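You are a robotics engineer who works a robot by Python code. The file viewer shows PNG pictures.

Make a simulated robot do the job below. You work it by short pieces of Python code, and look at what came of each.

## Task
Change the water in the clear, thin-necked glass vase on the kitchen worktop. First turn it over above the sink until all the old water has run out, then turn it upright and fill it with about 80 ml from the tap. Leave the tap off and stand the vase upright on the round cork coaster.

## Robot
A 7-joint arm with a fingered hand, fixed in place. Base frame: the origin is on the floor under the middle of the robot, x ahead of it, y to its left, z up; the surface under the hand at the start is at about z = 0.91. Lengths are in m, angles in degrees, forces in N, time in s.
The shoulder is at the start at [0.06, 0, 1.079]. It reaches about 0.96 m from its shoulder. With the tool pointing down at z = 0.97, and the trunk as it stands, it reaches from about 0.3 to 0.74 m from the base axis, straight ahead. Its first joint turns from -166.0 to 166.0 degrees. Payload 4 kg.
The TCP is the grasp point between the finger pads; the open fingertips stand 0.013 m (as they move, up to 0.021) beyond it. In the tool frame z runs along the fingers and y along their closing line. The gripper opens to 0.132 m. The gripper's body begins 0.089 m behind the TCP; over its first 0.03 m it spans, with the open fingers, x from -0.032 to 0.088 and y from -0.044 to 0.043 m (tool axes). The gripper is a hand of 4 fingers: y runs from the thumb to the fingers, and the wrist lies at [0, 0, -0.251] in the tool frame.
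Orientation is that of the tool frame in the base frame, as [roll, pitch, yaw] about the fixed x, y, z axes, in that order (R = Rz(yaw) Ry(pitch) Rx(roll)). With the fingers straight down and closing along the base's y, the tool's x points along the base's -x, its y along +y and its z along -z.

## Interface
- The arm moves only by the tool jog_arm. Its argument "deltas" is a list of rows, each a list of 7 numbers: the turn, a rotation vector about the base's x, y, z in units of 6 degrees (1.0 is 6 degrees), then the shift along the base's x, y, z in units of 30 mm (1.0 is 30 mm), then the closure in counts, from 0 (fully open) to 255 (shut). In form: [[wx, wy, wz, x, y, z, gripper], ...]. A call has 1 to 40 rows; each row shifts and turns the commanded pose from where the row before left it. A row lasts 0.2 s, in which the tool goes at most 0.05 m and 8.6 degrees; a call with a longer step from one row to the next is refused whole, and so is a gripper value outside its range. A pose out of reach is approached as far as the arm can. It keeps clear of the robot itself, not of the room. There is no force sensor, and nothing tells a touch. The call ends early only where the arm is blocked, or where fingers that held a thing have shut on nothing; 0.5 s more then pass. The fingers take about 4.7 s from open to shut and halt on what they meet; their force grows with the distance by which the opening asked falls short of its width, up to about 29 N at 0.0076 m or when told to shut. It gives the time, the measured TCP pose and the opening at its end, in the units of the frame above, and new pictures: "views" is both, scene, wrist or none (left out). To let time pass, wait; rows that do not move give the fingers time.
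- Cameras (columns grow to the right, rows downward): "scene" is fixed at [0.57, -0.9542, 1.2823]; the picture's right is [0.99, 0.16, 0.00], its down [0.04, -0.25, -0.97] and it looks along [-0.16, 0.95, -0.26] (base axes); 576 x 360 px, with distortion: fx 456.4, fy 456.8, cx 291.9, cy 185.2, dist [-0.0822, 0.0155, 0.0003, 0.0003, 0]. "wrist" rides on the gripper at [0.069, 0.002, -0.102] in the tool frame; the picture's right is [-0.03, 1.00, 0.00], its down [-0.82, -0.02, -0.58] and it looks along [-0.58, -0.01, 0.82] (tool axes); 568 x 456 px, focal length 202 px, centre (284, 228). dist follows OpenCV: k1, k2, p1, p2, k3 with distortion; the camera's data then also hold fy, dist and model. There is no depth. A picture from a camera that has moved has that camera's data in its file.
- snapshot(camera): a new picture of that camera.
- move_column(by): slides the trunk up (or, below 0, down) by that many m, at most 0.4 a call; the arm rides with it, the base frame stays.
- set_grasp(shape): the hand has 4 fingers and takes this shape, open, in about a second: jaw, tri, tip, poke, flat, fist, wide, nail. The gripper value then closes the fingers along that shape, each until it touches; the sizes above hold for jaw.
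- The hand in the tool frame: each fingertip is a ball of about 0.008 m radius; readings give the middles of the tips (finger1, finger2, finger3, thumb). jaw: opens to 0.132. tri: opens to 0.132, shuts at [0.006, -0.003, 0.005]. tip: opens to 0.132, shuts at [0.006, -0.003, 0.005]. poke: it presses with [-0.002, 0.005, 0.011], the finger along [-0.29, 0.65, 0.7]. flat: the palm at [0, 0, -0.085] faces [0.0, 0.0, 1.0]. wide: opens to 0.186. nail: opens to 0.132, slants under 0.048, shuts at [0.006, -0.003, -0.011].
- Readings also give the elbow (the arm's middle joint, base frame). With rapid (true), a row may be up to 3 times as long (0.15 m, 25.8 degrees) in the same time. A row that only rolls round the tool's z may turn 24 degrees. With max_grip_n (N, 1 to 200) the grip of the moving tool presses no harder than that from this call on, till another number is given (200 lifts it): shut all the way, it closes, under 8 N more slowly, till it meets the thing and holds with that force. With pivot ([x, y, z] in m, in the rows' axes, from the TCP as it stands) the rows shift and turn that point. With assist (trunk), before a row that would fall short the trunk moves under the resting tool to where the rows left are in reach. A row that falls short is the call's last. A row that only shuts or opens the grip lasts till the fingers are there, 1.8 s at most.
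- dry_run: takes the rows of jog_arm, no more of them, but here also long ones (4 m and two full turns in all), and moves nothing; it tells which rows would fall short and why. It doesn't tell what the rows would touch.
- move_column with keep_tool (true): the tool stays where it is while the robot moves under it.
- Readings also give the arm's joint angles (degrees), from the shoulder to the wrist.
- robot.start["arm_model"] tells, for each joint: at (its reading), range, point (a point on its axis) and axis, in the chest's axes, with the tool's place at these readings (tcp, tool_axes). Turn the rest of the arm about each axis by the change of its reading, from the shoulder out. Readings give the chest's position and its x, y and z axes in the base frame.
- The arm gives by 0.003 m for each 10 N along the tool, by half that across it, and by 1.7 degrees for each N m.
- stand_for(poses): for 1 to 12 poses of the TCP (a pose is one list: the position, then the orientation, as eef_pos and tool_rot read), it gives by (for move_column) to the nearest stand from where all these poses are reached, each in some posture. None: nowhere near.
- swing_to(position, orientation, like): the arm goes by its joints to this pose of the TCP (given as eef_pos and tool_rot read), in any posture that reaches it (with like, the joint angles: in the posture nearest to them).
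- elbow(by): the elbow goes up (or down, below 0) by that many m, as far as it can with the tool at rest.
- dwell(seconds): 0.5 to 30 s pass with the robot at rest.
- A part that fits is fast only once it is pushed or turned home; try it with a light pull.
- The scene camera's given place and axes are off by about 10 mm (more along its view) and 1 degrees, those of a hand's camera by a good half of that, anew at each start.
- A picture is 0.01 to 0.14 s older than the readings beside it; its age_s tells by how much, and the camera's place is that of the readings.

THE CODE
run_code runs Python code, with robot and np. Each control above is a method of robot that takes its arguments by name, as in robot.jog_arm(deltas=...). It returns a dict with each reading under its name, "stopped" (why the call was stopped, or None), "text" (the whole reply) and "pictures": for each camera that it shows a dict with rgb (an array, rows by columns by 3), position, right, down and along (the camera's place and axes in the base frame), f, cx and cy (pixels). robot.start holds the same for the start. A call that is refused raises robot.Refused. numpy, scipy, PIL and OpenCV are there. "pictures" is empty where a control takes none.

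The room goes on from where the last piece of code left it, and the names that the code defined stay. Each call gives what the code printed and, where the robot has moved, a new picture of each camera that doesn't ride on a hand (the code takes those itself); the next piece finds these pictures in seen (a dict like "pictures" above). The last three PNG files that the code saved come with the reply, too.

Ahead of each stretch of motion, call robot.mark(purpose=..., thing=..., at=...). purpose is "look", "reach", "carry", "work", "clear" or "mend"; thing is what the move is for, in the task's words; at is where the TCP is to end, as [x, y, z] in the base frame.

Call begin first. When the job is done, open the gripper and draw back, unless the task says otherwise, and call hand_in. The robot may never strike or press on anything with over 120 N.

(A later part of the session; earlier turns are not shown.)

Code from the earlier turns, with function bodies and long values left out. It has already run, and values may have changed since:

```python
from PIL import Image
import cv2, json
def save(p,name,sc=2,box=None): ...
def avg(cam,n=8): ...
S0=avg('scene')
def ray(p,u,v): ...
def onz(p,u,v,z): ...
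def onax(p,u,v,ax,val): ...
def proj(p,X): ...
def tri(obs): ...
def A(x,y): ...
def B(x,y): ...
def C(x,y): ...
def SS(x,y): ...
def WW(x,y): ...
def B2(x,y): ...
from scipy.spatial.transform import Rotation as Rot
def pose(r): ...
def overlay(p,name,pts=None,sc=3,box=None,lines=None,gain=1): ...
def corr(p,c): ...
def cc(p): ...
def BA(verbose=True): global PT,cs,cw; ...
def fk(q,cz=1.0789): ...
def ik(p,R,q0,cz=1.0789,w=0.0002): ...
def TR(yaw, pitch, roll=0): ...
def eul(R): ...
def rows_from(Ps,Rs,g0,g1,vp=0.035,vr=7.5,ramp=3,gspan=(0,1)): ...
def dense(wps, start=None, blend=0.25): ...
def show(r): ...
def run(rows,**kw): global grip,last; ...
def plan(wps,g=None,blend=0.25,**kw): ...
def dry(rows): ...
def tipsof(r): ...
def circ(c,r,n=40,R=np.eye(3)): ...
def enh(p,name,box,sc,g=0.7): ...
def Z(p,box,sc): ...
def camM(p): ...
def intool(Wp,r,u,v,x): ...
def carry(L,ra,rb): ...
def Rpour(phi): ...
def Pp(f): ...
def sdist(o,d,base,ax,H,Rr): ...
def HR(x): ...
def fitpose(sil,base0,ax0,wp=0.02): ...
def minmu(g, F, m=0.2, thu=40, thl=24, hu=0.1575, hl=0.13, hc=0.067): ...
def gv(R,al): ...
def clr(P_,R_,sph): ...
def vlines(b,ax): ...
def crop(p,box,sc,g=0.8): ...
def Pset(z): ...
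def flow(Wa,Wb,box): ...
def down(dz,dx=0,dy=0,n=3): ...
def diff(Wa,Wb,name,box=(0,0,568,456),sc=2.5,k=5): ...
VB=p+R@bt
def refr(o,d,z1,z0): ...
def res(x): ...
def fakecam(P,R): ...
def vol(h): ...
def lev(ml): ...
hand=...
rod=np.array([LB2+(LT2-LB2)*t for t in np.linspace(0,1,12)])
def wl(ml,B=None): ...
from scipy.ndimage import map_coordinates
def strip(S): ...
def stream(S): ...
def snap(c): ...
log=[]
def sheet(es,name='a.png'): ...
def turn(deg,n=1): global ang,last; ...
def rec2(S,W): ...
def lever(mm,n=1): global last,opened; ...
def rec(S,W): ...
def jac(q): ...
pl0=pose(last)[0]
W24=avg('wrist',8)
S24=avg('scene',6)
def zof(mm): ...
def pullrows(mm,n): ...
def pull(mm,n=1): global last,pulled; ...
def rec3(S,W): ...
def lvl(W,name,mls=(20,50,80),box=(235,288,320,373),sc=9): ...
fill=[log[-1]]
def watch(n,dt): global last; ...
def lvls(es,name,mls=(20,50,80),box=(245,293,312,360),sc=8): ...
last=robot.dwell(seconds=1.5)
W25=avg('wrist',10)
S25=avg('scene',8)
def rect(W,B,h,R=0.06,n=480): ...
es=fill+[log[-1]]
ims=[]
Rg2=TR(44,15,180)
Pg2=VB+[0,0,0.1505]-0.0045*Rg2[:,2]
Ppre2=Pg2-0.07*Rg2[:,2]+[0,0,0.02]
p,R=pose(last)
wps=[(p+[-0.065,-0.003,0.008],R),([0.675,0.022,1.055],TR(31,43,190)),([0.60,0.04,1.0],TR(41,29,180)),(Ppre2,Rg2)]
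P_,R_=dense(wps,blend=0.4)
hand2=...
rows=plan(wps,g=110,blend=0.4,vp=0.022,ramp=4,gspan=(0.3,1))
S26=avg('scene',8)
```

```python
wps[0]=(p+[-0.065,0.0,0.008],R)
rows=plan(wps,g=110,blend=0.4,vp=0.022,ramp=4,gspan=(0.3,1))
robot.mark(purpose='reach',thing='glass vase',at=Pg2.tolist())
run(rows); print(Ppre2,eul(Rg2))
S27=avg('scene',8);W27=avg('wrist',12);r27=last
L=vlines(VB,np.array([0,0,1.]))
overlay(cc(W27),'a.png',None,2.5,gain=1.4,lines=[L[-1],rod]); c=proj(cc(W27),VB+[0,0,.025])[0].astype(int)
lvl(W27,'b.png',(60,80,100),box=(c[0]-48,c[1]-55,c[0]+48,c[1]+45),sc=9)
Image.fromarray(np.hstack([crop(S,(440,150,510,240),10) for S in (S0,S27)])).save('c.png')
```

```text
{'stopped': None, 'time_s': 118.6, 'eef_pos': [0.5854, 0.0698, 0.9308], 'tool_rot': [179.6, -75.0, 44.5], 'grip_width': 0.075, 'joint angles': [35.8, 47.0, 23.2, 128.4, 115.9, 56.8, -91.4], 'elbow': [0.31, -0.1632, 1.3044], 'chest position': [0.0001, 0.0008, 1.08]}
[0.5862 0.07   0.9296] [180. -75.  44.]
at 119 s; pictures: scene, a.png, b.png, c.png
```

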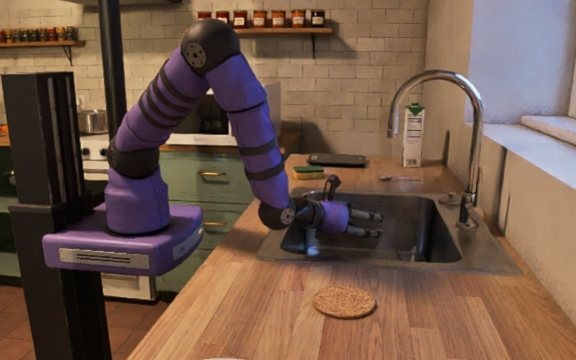

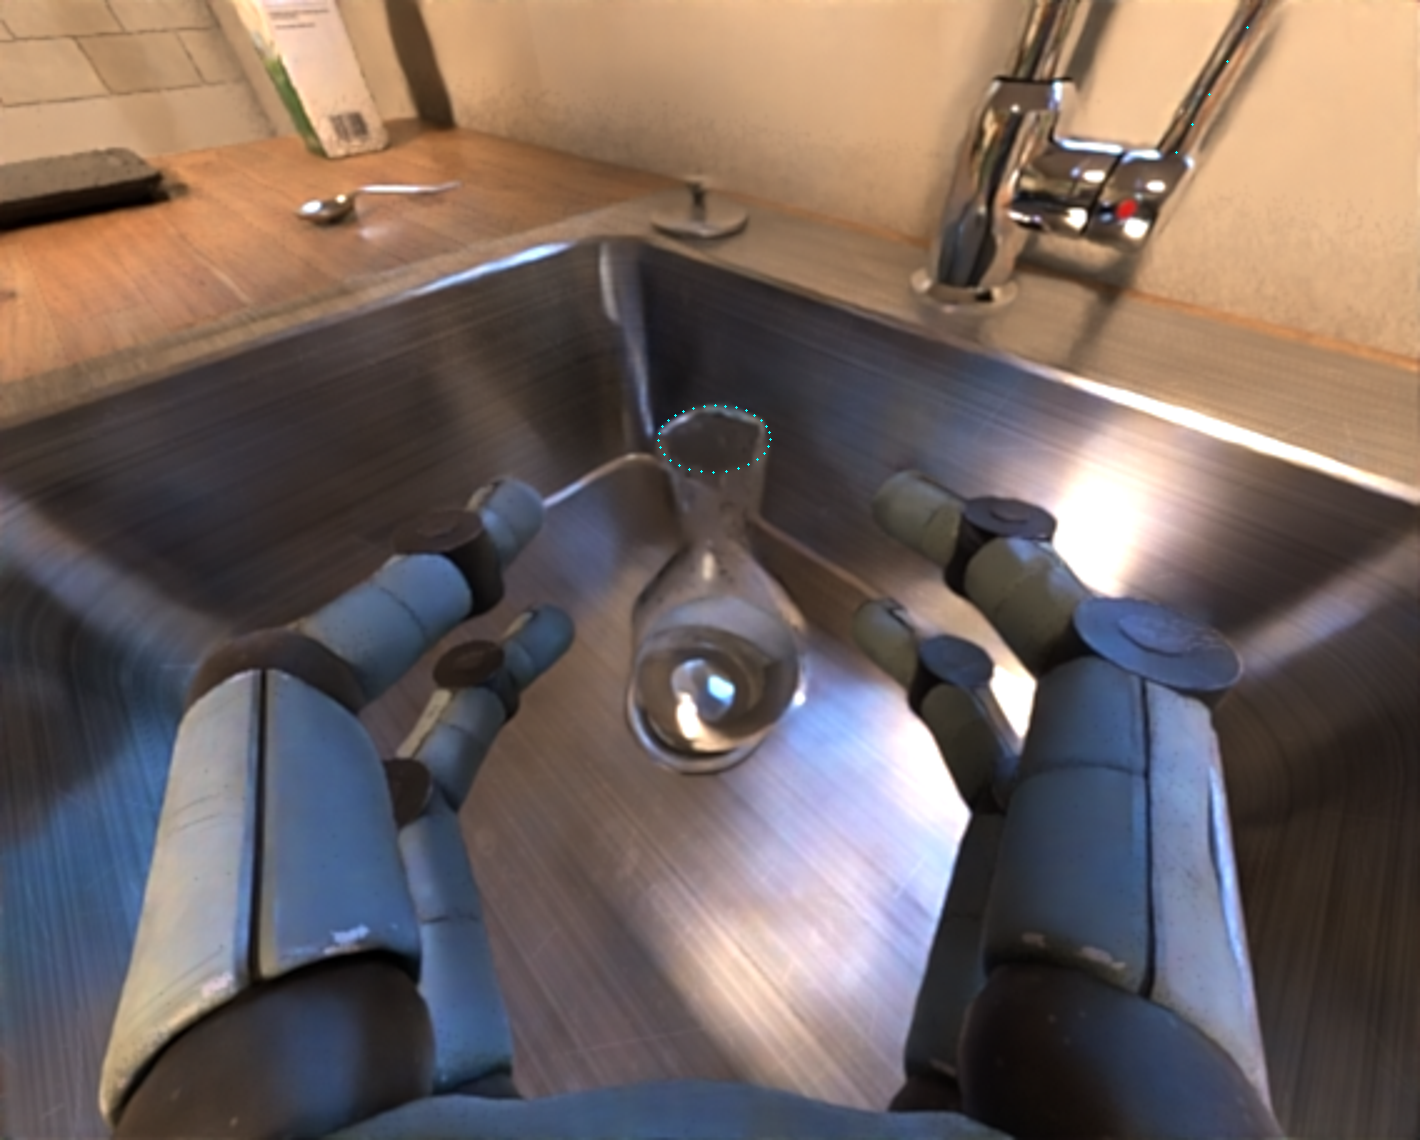

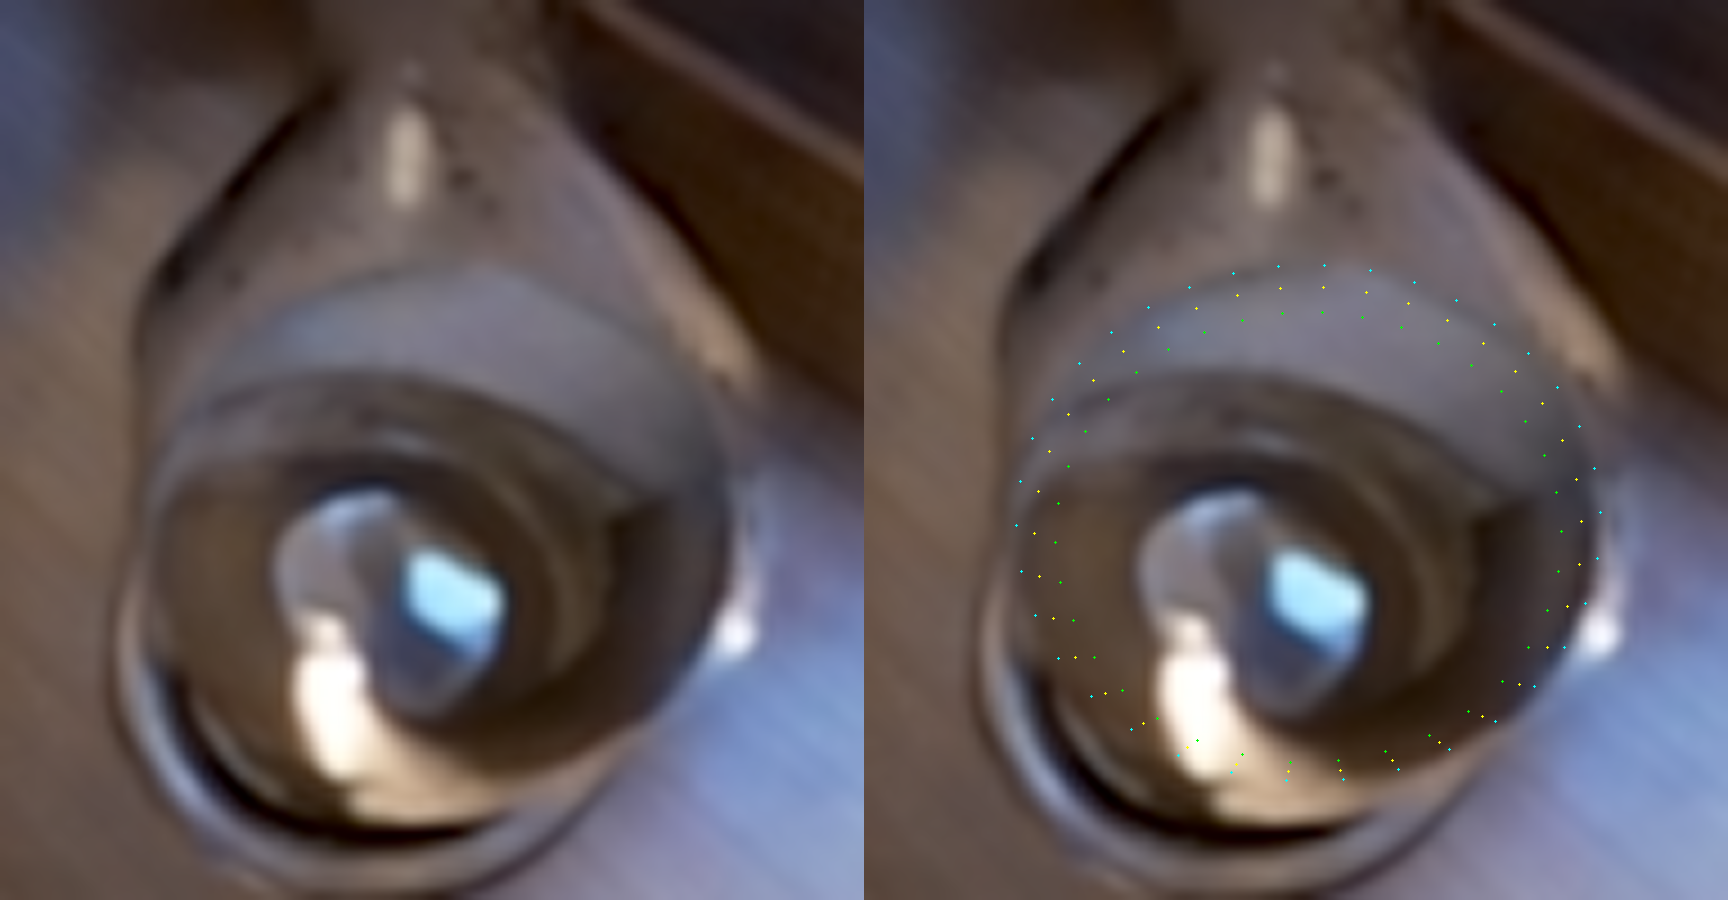

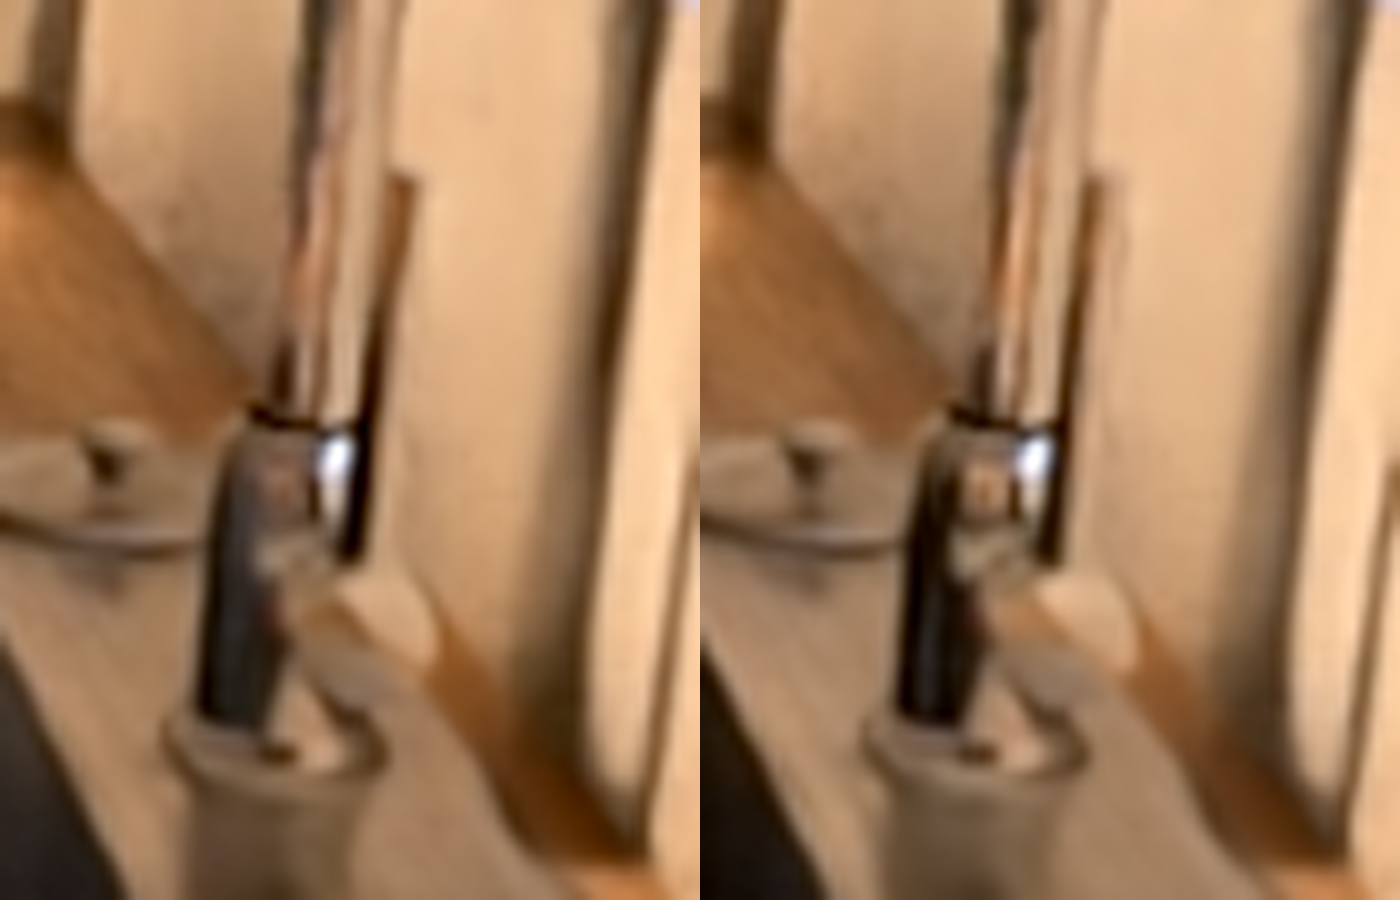

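```python
run(plan([(Pg2-0.03*Rg2[:,2]+[0,0,0.003],Rg2),(Pg2,Rg2)],g=140,vp=0.012,blend=0.4,gspan=(0.6,1))); print(Pg2)
S28=avg('scene',6);W28=avg('wrist',12);r28=last
p,R=pose(last)
for z in (.181,.166,.131): print(R.T@(VB+[0,0,z]-p))
overlay(cc(W28),'a.png',tipsof(last),5,(170,150,400,380),gain=1.4,lines=[L[-1]]); c=proj(cc(W28),VB+[0,0,.025])[0].astype(int)
lvl(W28,'b.png',(60,80,100),box=(c[0]-58,c[1]-62,c[0]+58,c[1]+62),sc=7);overlay(cc(S28),'c.png',None,5,(240,150,440,280),gain=1.6)
```

```text
{'stopped': None, 'time_s': 120.8, 'eef_pos': [0.635, 0.1197, 0.8908], 'tool_rot': [-178.7, -75.1, 42.9], 'grip_width': 0.0586, 'joint angles': [28.2, 55.8, 24.9, 119.0, 123.0, 53.8, -94.5], 'elbow': [0.3547, -0.1392, 1.2567], 'chest position': [0.0008, -0.0008, 1.0772]}
[0.6348 0.117  0.8915]
[ 0.0297  0.0017 -0.0055]
[ 0.0152  0.0018 -0.0016]
[-0.0187  0.002   0.0074]
at 121 s; pictures: scene, a.png, b.png, c.png
```

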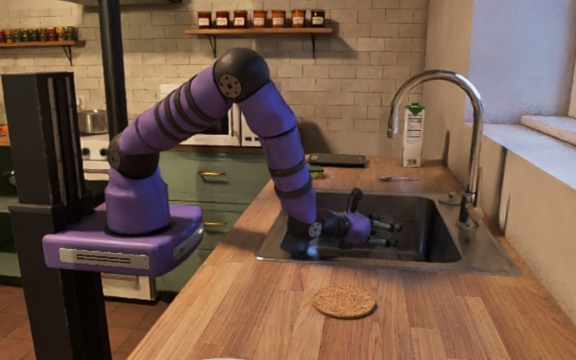

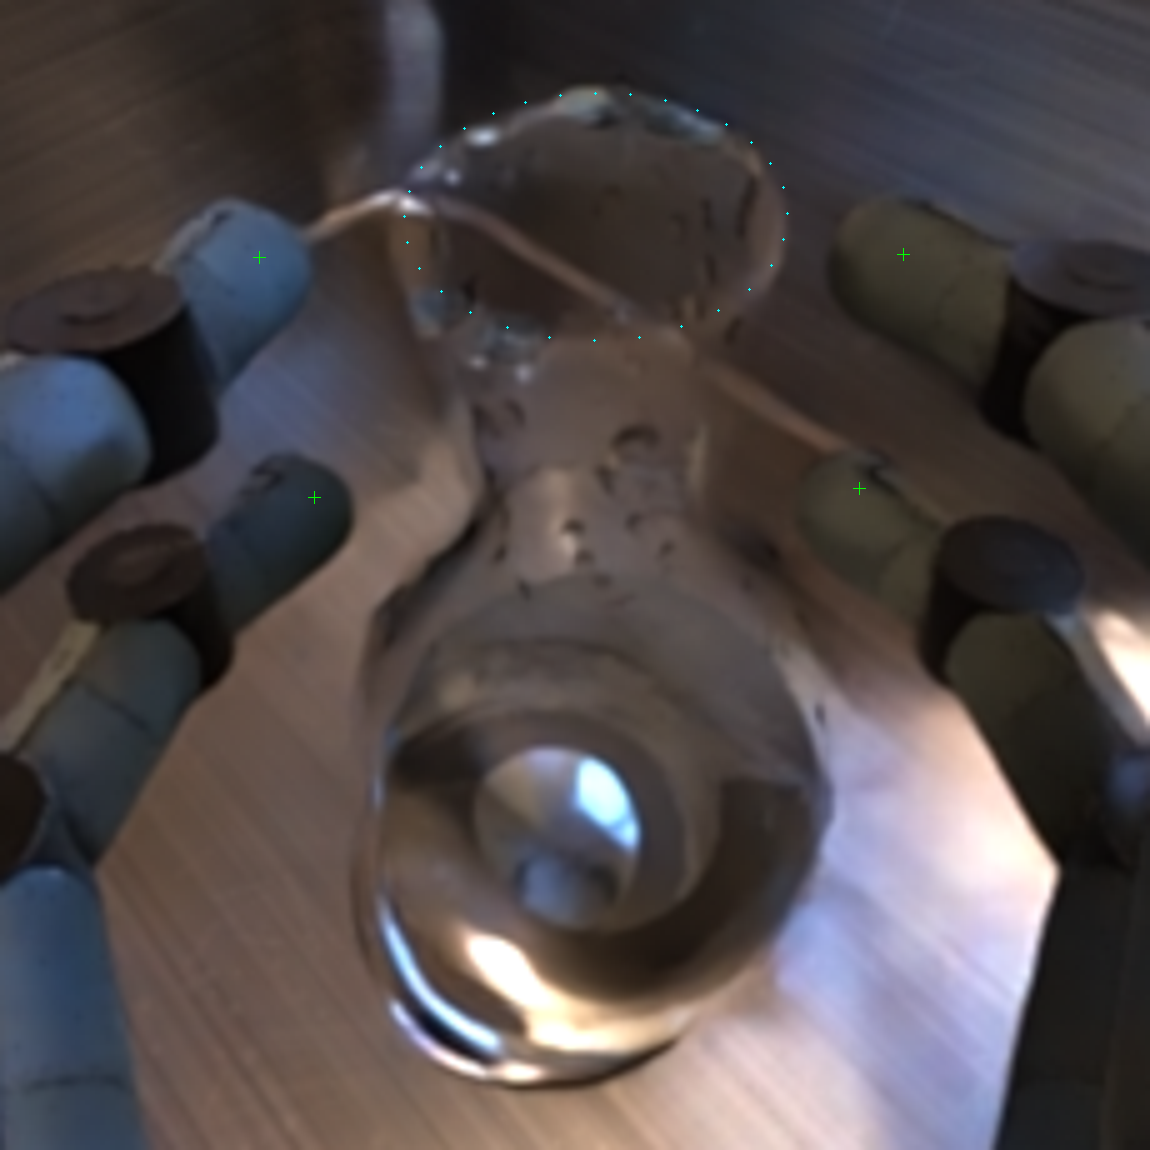

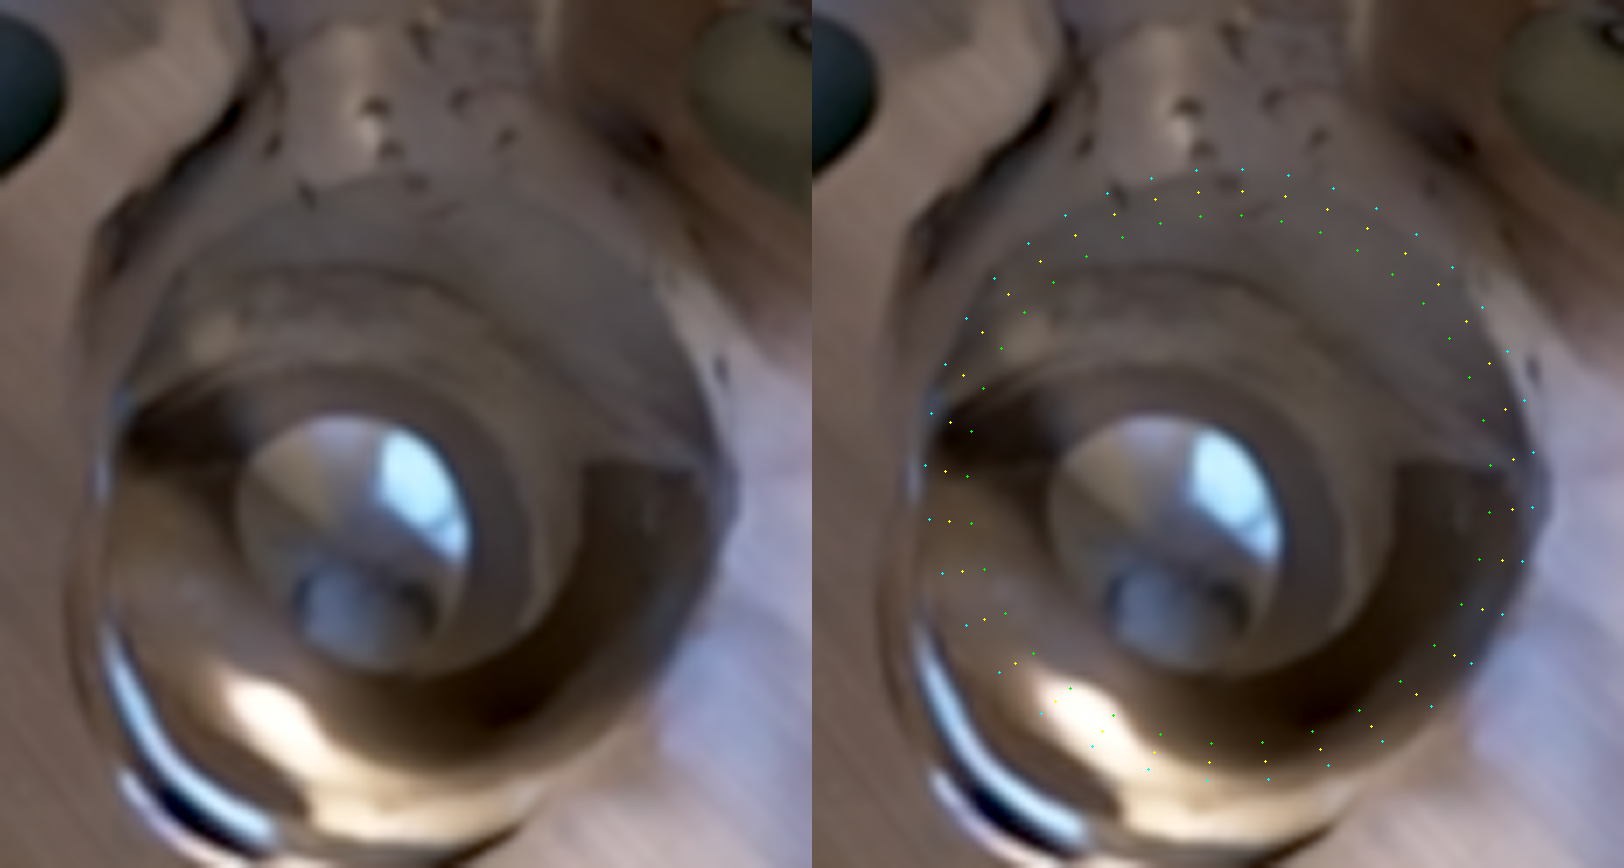

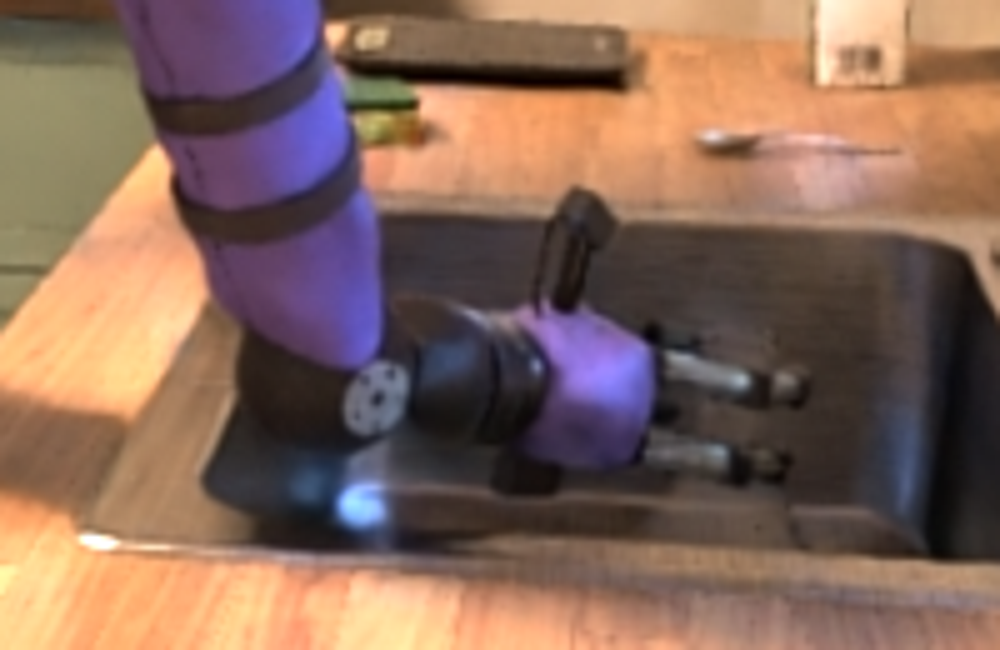

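```python
d=R@[0,0.0013,-0.0013]
run([[0,0,0,*(d/.03),160],[0,0,0,0,0,0,175],[0,0,0,0,0,0,255]]); print(last['fingertips'])
W29=avg('wrist',8);r29=last
overlay(cc(W29),'a.png',tipsof(last),5,(170,150,400,380),gain=1.4,lines=[L[-1],wl(100)])
Hi=np.array([.0058,.0287,.069,.1215,.181]);Ri=np.array([.0279,.047,.0422,.0115,.0171])
hs=np.linspace(.0058,.181,1500);ri=np.interp(hs,Hi,Ri)
def Vtilt(th,head=0):
    t=np.radians(th); low=hs*np.cos(t)-ri*np.sin(t); m=hs>=.1
    k=np.argmax(np.where(m,low,-9)); lv=low[k]+head
    x=np.clip((lv-hs*np.cos(t))/np.sin(t)/ri,-1,1); Aa=ri**2*(np.arccos(-x)+x*np.sqrt(1-x*x))
    return Aa[:k].sum()*(hs[1]-hs[0])*1e6
for th in range(84,108,2): print(th,[round(Vtilt(th,h),1) for h in (0,.002,.004)])
```

```text
{'stopped': None, 'time_s': 122.3, 'eef_pos': [0.6351, 0.1172, 0.8914], 'tool_rot': [-179.0, -74.9, 43.2], 'grip_width': 0.034, 'joint angles': [28.3, 55.6, 24.8, 118.9, 122.6, 53.5, -94.2], 'elbow': [0.3514, -0.1397, 1.2566], 'chest position': [0.0009, -0.0008, 1.0772]}
[[0.0179, 0.0227, 0.004], [-0.0173, 0.0203, 0.0029], [-0.019, -0.0203, 0.0023], [0.0179, -0.0232, 0.0031]]
84 [np.float64(211.5), np.float64(229.0), np.float64(247.3)]
86 [np.float64(187.9), np.float64(203.7), np.float64(219.8)]
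88 [np.float64(169.8), np.float64(185.4), np.float64(201.3)]
90 [np.float64(152.0), np.float64(167.4), np.float64(183.1)]
92 [np.float64(134.7), np.float64(149.7), np.float64(165.2)]
94 [np.float64(117.8), np.float64(132.5), np.float64(147.6)]
96 [np.float64(101.4), np.float64(115.7), np.float64(130.5)]
98 [np.float64(85.9), np.float64(99.6), np.float64(113.9)]
100 [np.float64(71.4), np.float64(84.3), np.float64(98.0)]
102 [np.float64(58.2), np.float64(70.3), np.float64(83.1)]
104 [np.float64(46.2), np.float64(57.4), np.float64(69.5)]
106 [np.float64(35.4), np.float64(45.7), np.float64(56.9)]
at 123 s; pictures: scene, a.png
```

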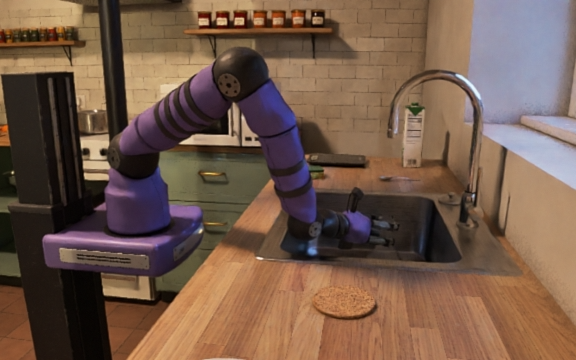

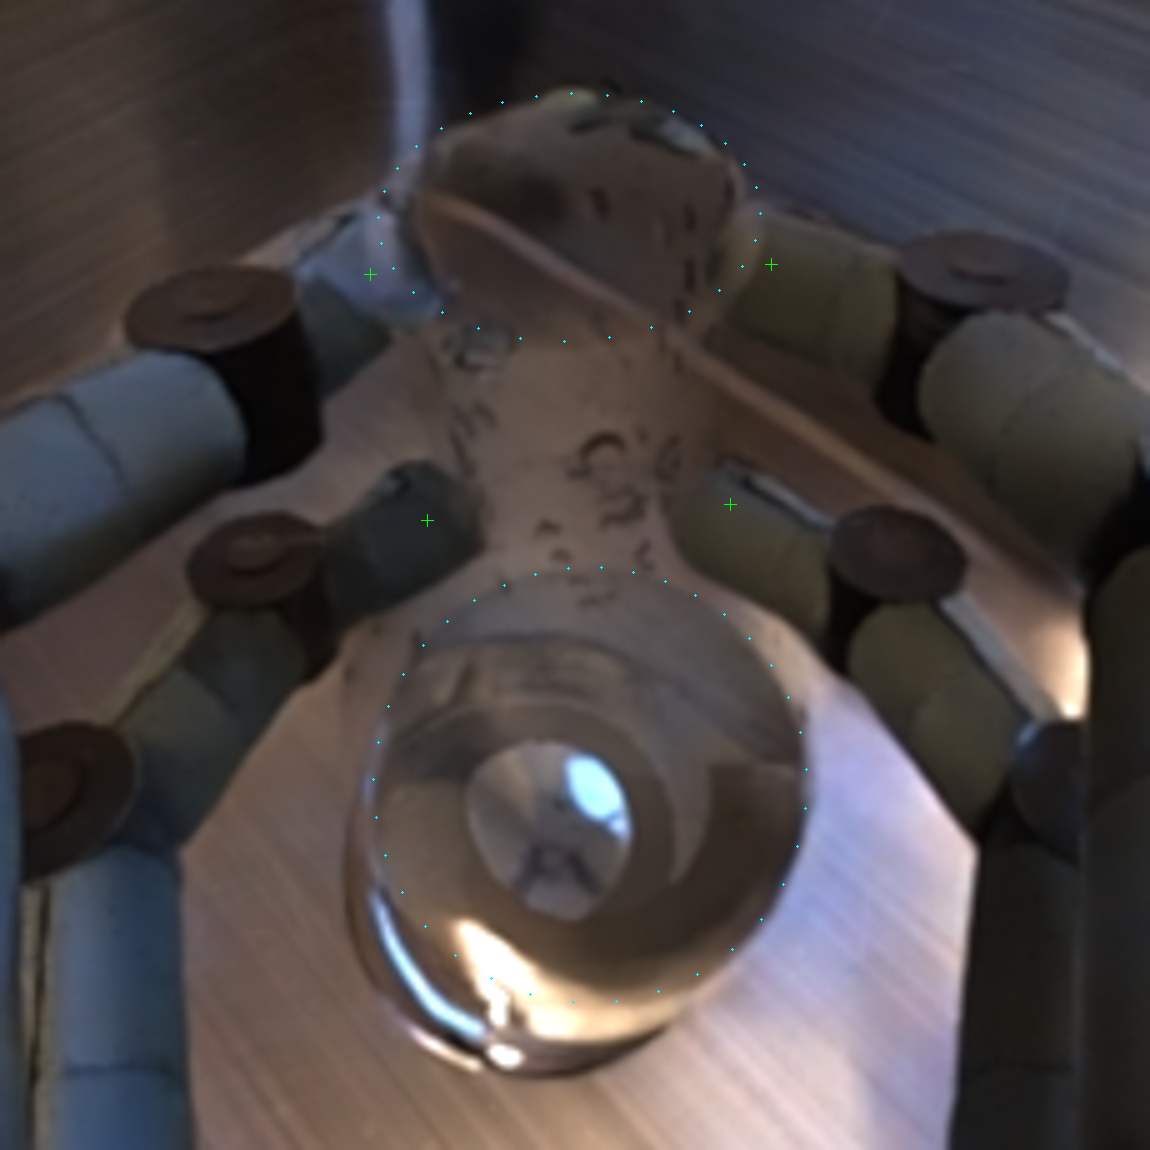

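```python
p,R=pose(last); bt2=R.T@(VB-p); at2=R.T@[0,0,1.]; Ru2=R
a2=np.array([np.cos(np.radians(36)),np.sin(np.radians(36)),0])
def Rt(phi): return Rot.from_rotvec(a2*np.radians(phi)).as_matrix()@Ru2
Pt=np.array([0.585,0.06,1.03])
robot.mark(purpose='mend',thing='pour the extra water from the vase into the sink',at=Pt.tolist())
wps=[(p+[-0.006,-0.005,0.06],Ru2),([0.605,0.085,1.01],Rt(25)),(Pt,Rt(60)),(Pt,Rt(85))]
rows=plan(wps,vp=0.014,vr=5,ramp=6,blend=0.45); print(len(rows)); t=robot.dry_run(deltas=rows)['text']; assert 'every row' in t,t
run(rows); print(last['fingertips'])
def tilt(): return np.degrees(np.arccos((pose(last)[1]@at2)[2]))
print(tilt())
S30=avg('scene',6);W30=avg('wrist',8);r30=last
p,R=pose(last);L2=vlines(p+R@bt2,R@at2)
overlay(cc(W30),'a.png',None,2.5,gain=1.3,lines=[L2[1],L2[-1]]);enh(W30,'b.png',(210,150,400,370),6,.8);overlay(cc(S30),'c.png',None,7,(280,130,430,270),gain=1.4)
```

```text
27
{'stopped': None, 'time_s': 129.0, 'eef_pos': [0.5852, 0.0602, 1.0302], 'tool_rot': [-83.4, -6.9, -39.3], 'grip_width': 0.0339, 'joint angles': [51.2, 52.4, 37.3, 123.0, 98.6, 66.5, -1.6], 'elbow': [0.2732, -0.2276, 1.2811], 'chest position': [0.0011, -0.0008, 1.0774]}
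[[0.0174, 0.024, 0.0041], [-0.0172, 0.0212, 0.0031], [-0.0182, -0.0179, 0.003], [0.0182, -0.0225, 0.0045]]
84.79312031315496
at 130 s; pictures: scene, a.png, b.png, c.png
```

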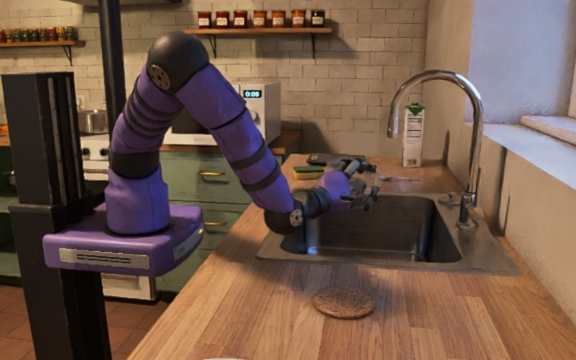

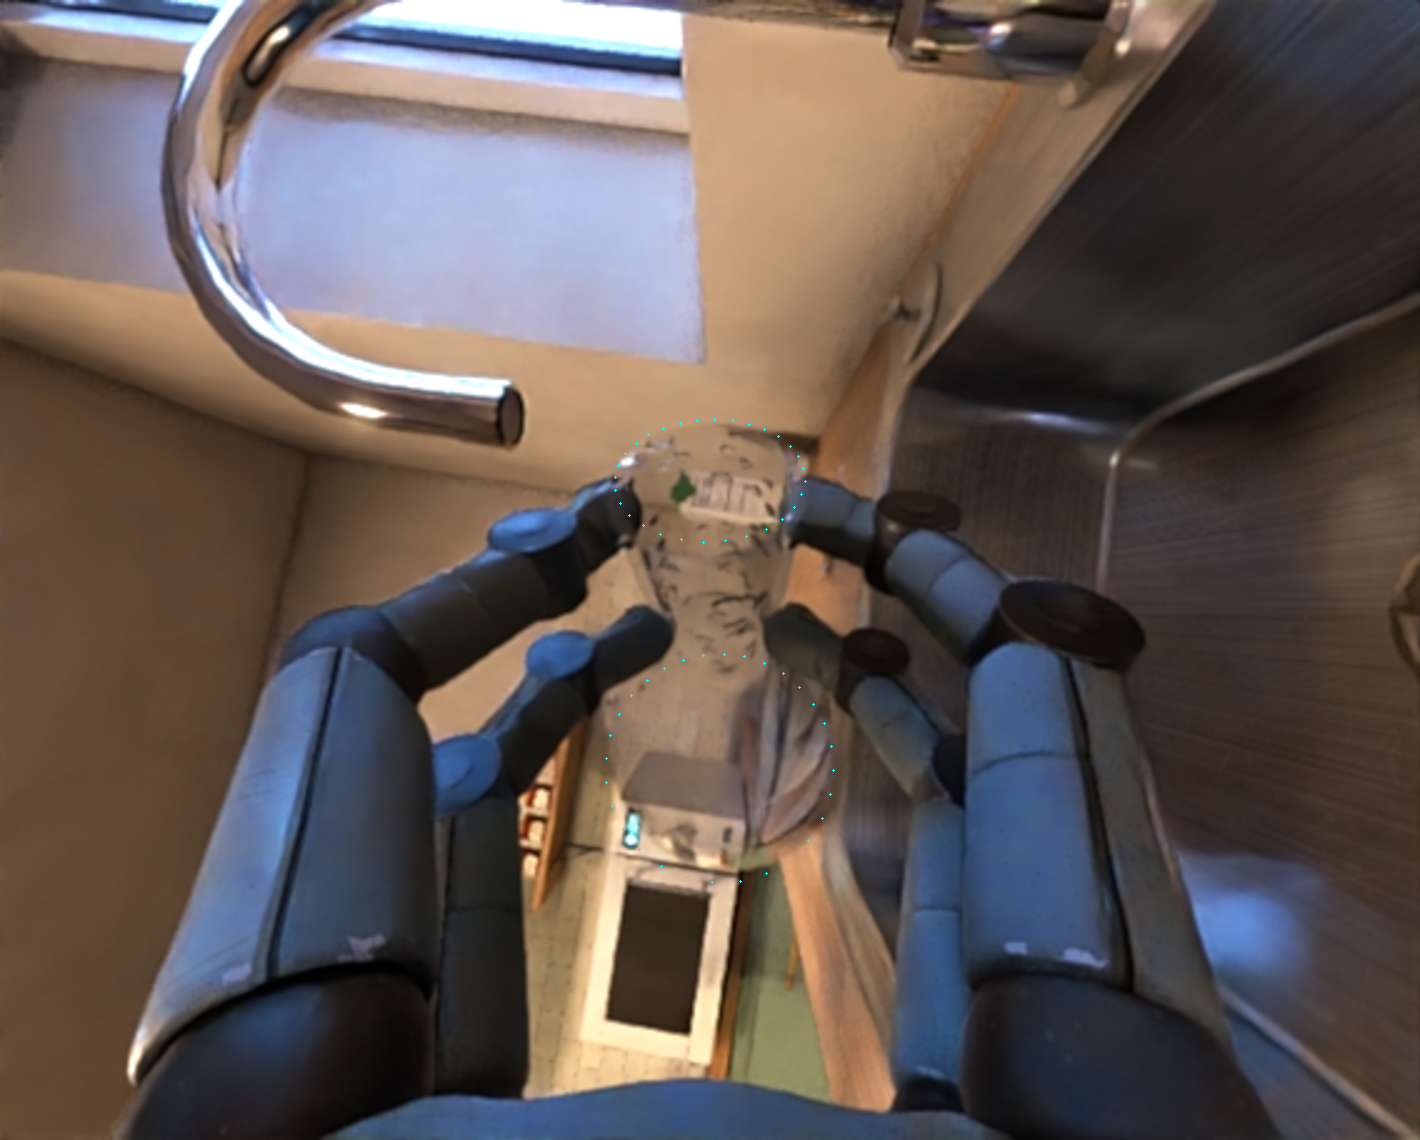

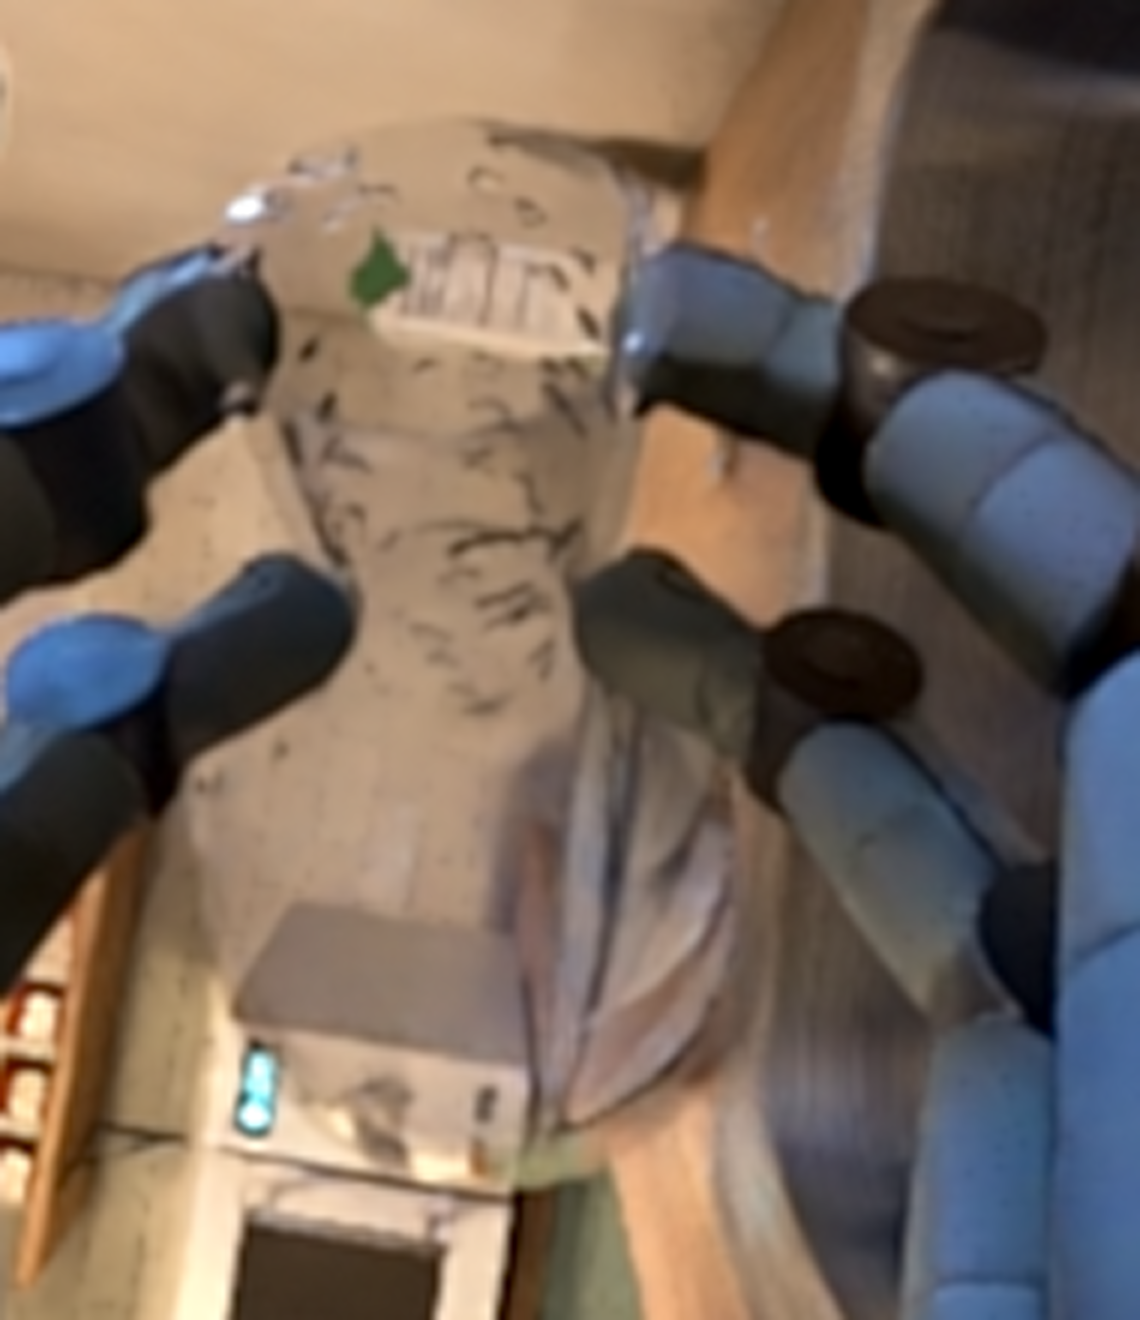

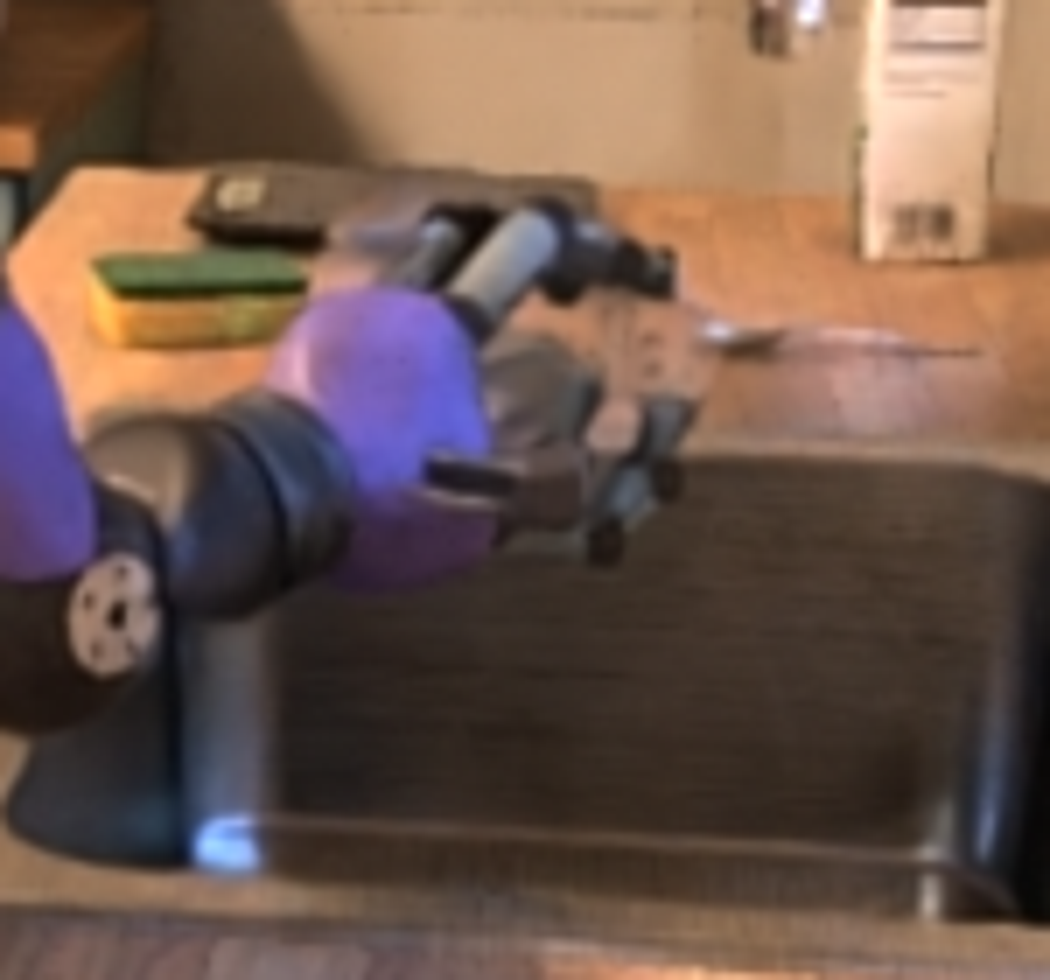

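```python
tl=[]
def tip(deg,n=3,wait=0.6):
    global last
    w_=np.sin(np.linspace(0,np.pi,n+2)[1:-1]);w_/=w_.sum()
    last=robot.jog_arm(deltas=[[*(a2*deg*k/6),0,0,0,255] for k in w_],views='both'); rect_(last['pictures']['wrist'],last['pictures']['scene'])
    if wait: hold(wait)
def hold(s):
    global last
    last=robot.dwell(seconds=s); rect_(snap('wrist'),snap('scene'))
def rect_(W,S): tl.append(dict(t=last['time_s'],a=tilt(),W=W,S=S)); print(last['time_s'],round(tilt(),2),last['grip_width'],last['stopped'])
def tsheet(n=2):
    es=tl[-n:]; sc=4 if n<=2 else 3
    ims=[crop(e['W'],(260,140,460,350),sc,.7) for e in es]
    Image.fromarray(np.hstack(ims) if n<=3 else np.vstack([np.hstack(ims[:n//2]),np.hstack(ims[n//2:])])).save('a.png')
tip(5.5,7,0.8); tsheet()
```

```text
131.7 90.3 0.0339 None
132.6 90.33 0.0339 None
at 133 s; pictures: scene, a.png
```

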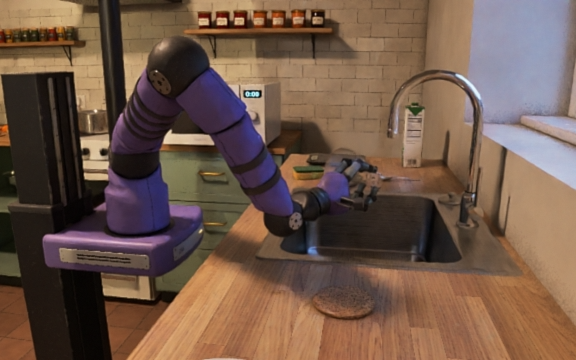

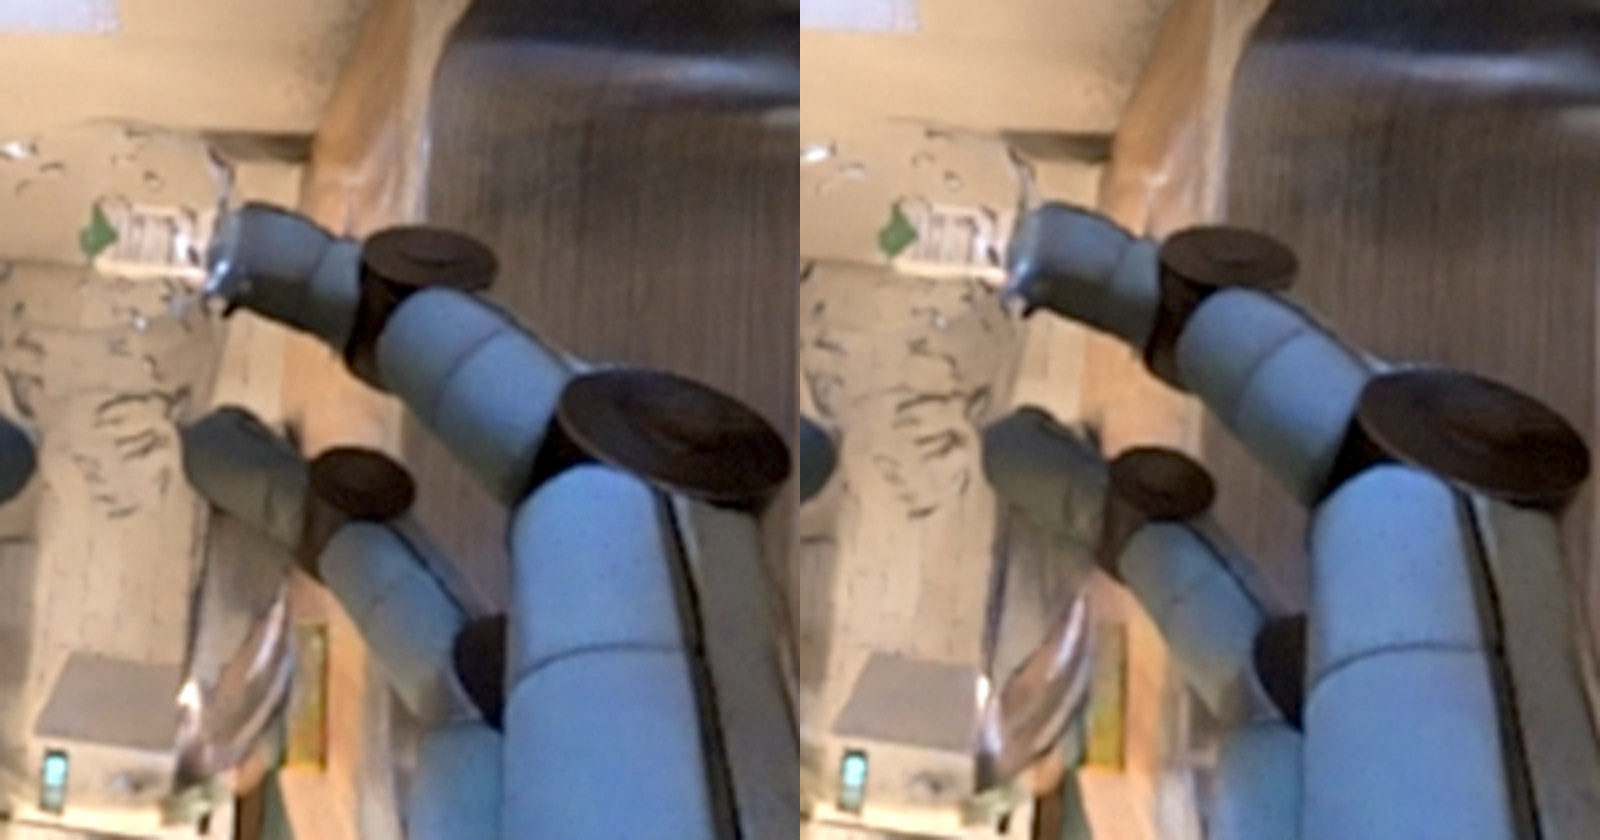

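```python
tip(1.2); tsheet()
```

```text
133.5 91.72 0.0339 None
134.2 91.72 0.0339 None
at 134 s; pictures: scene, a.png
```

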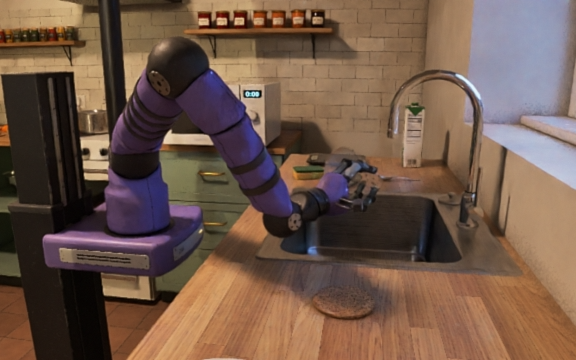

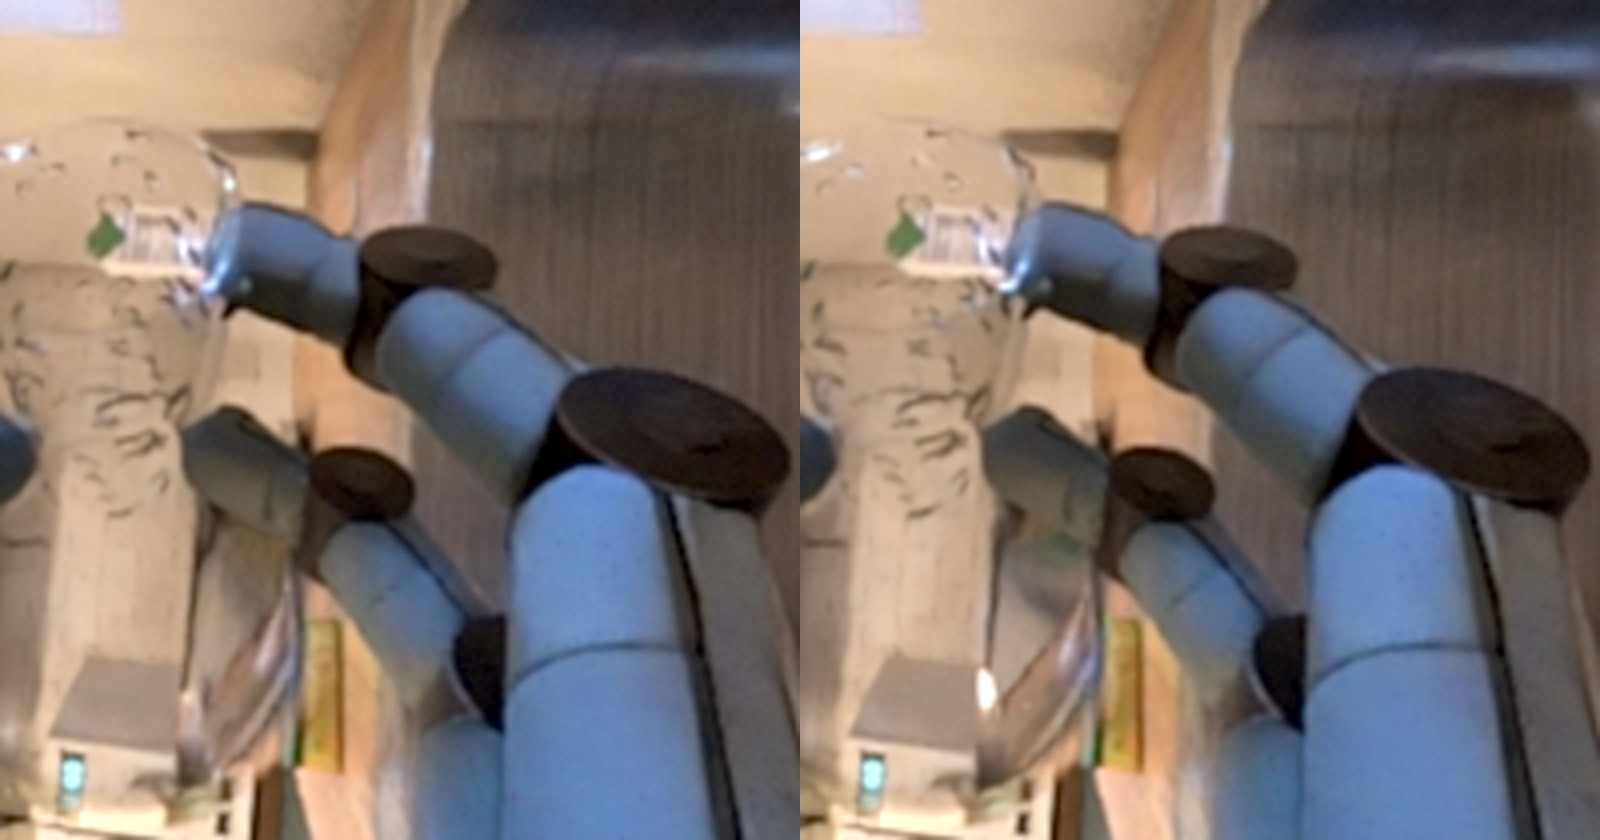

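```python
tip(1.6); tsheet()
```

```text
135.0 93.19 0.0339 None
135.7 93.19 0.0339 None
at 136 s; pictures: scene, a.png
```

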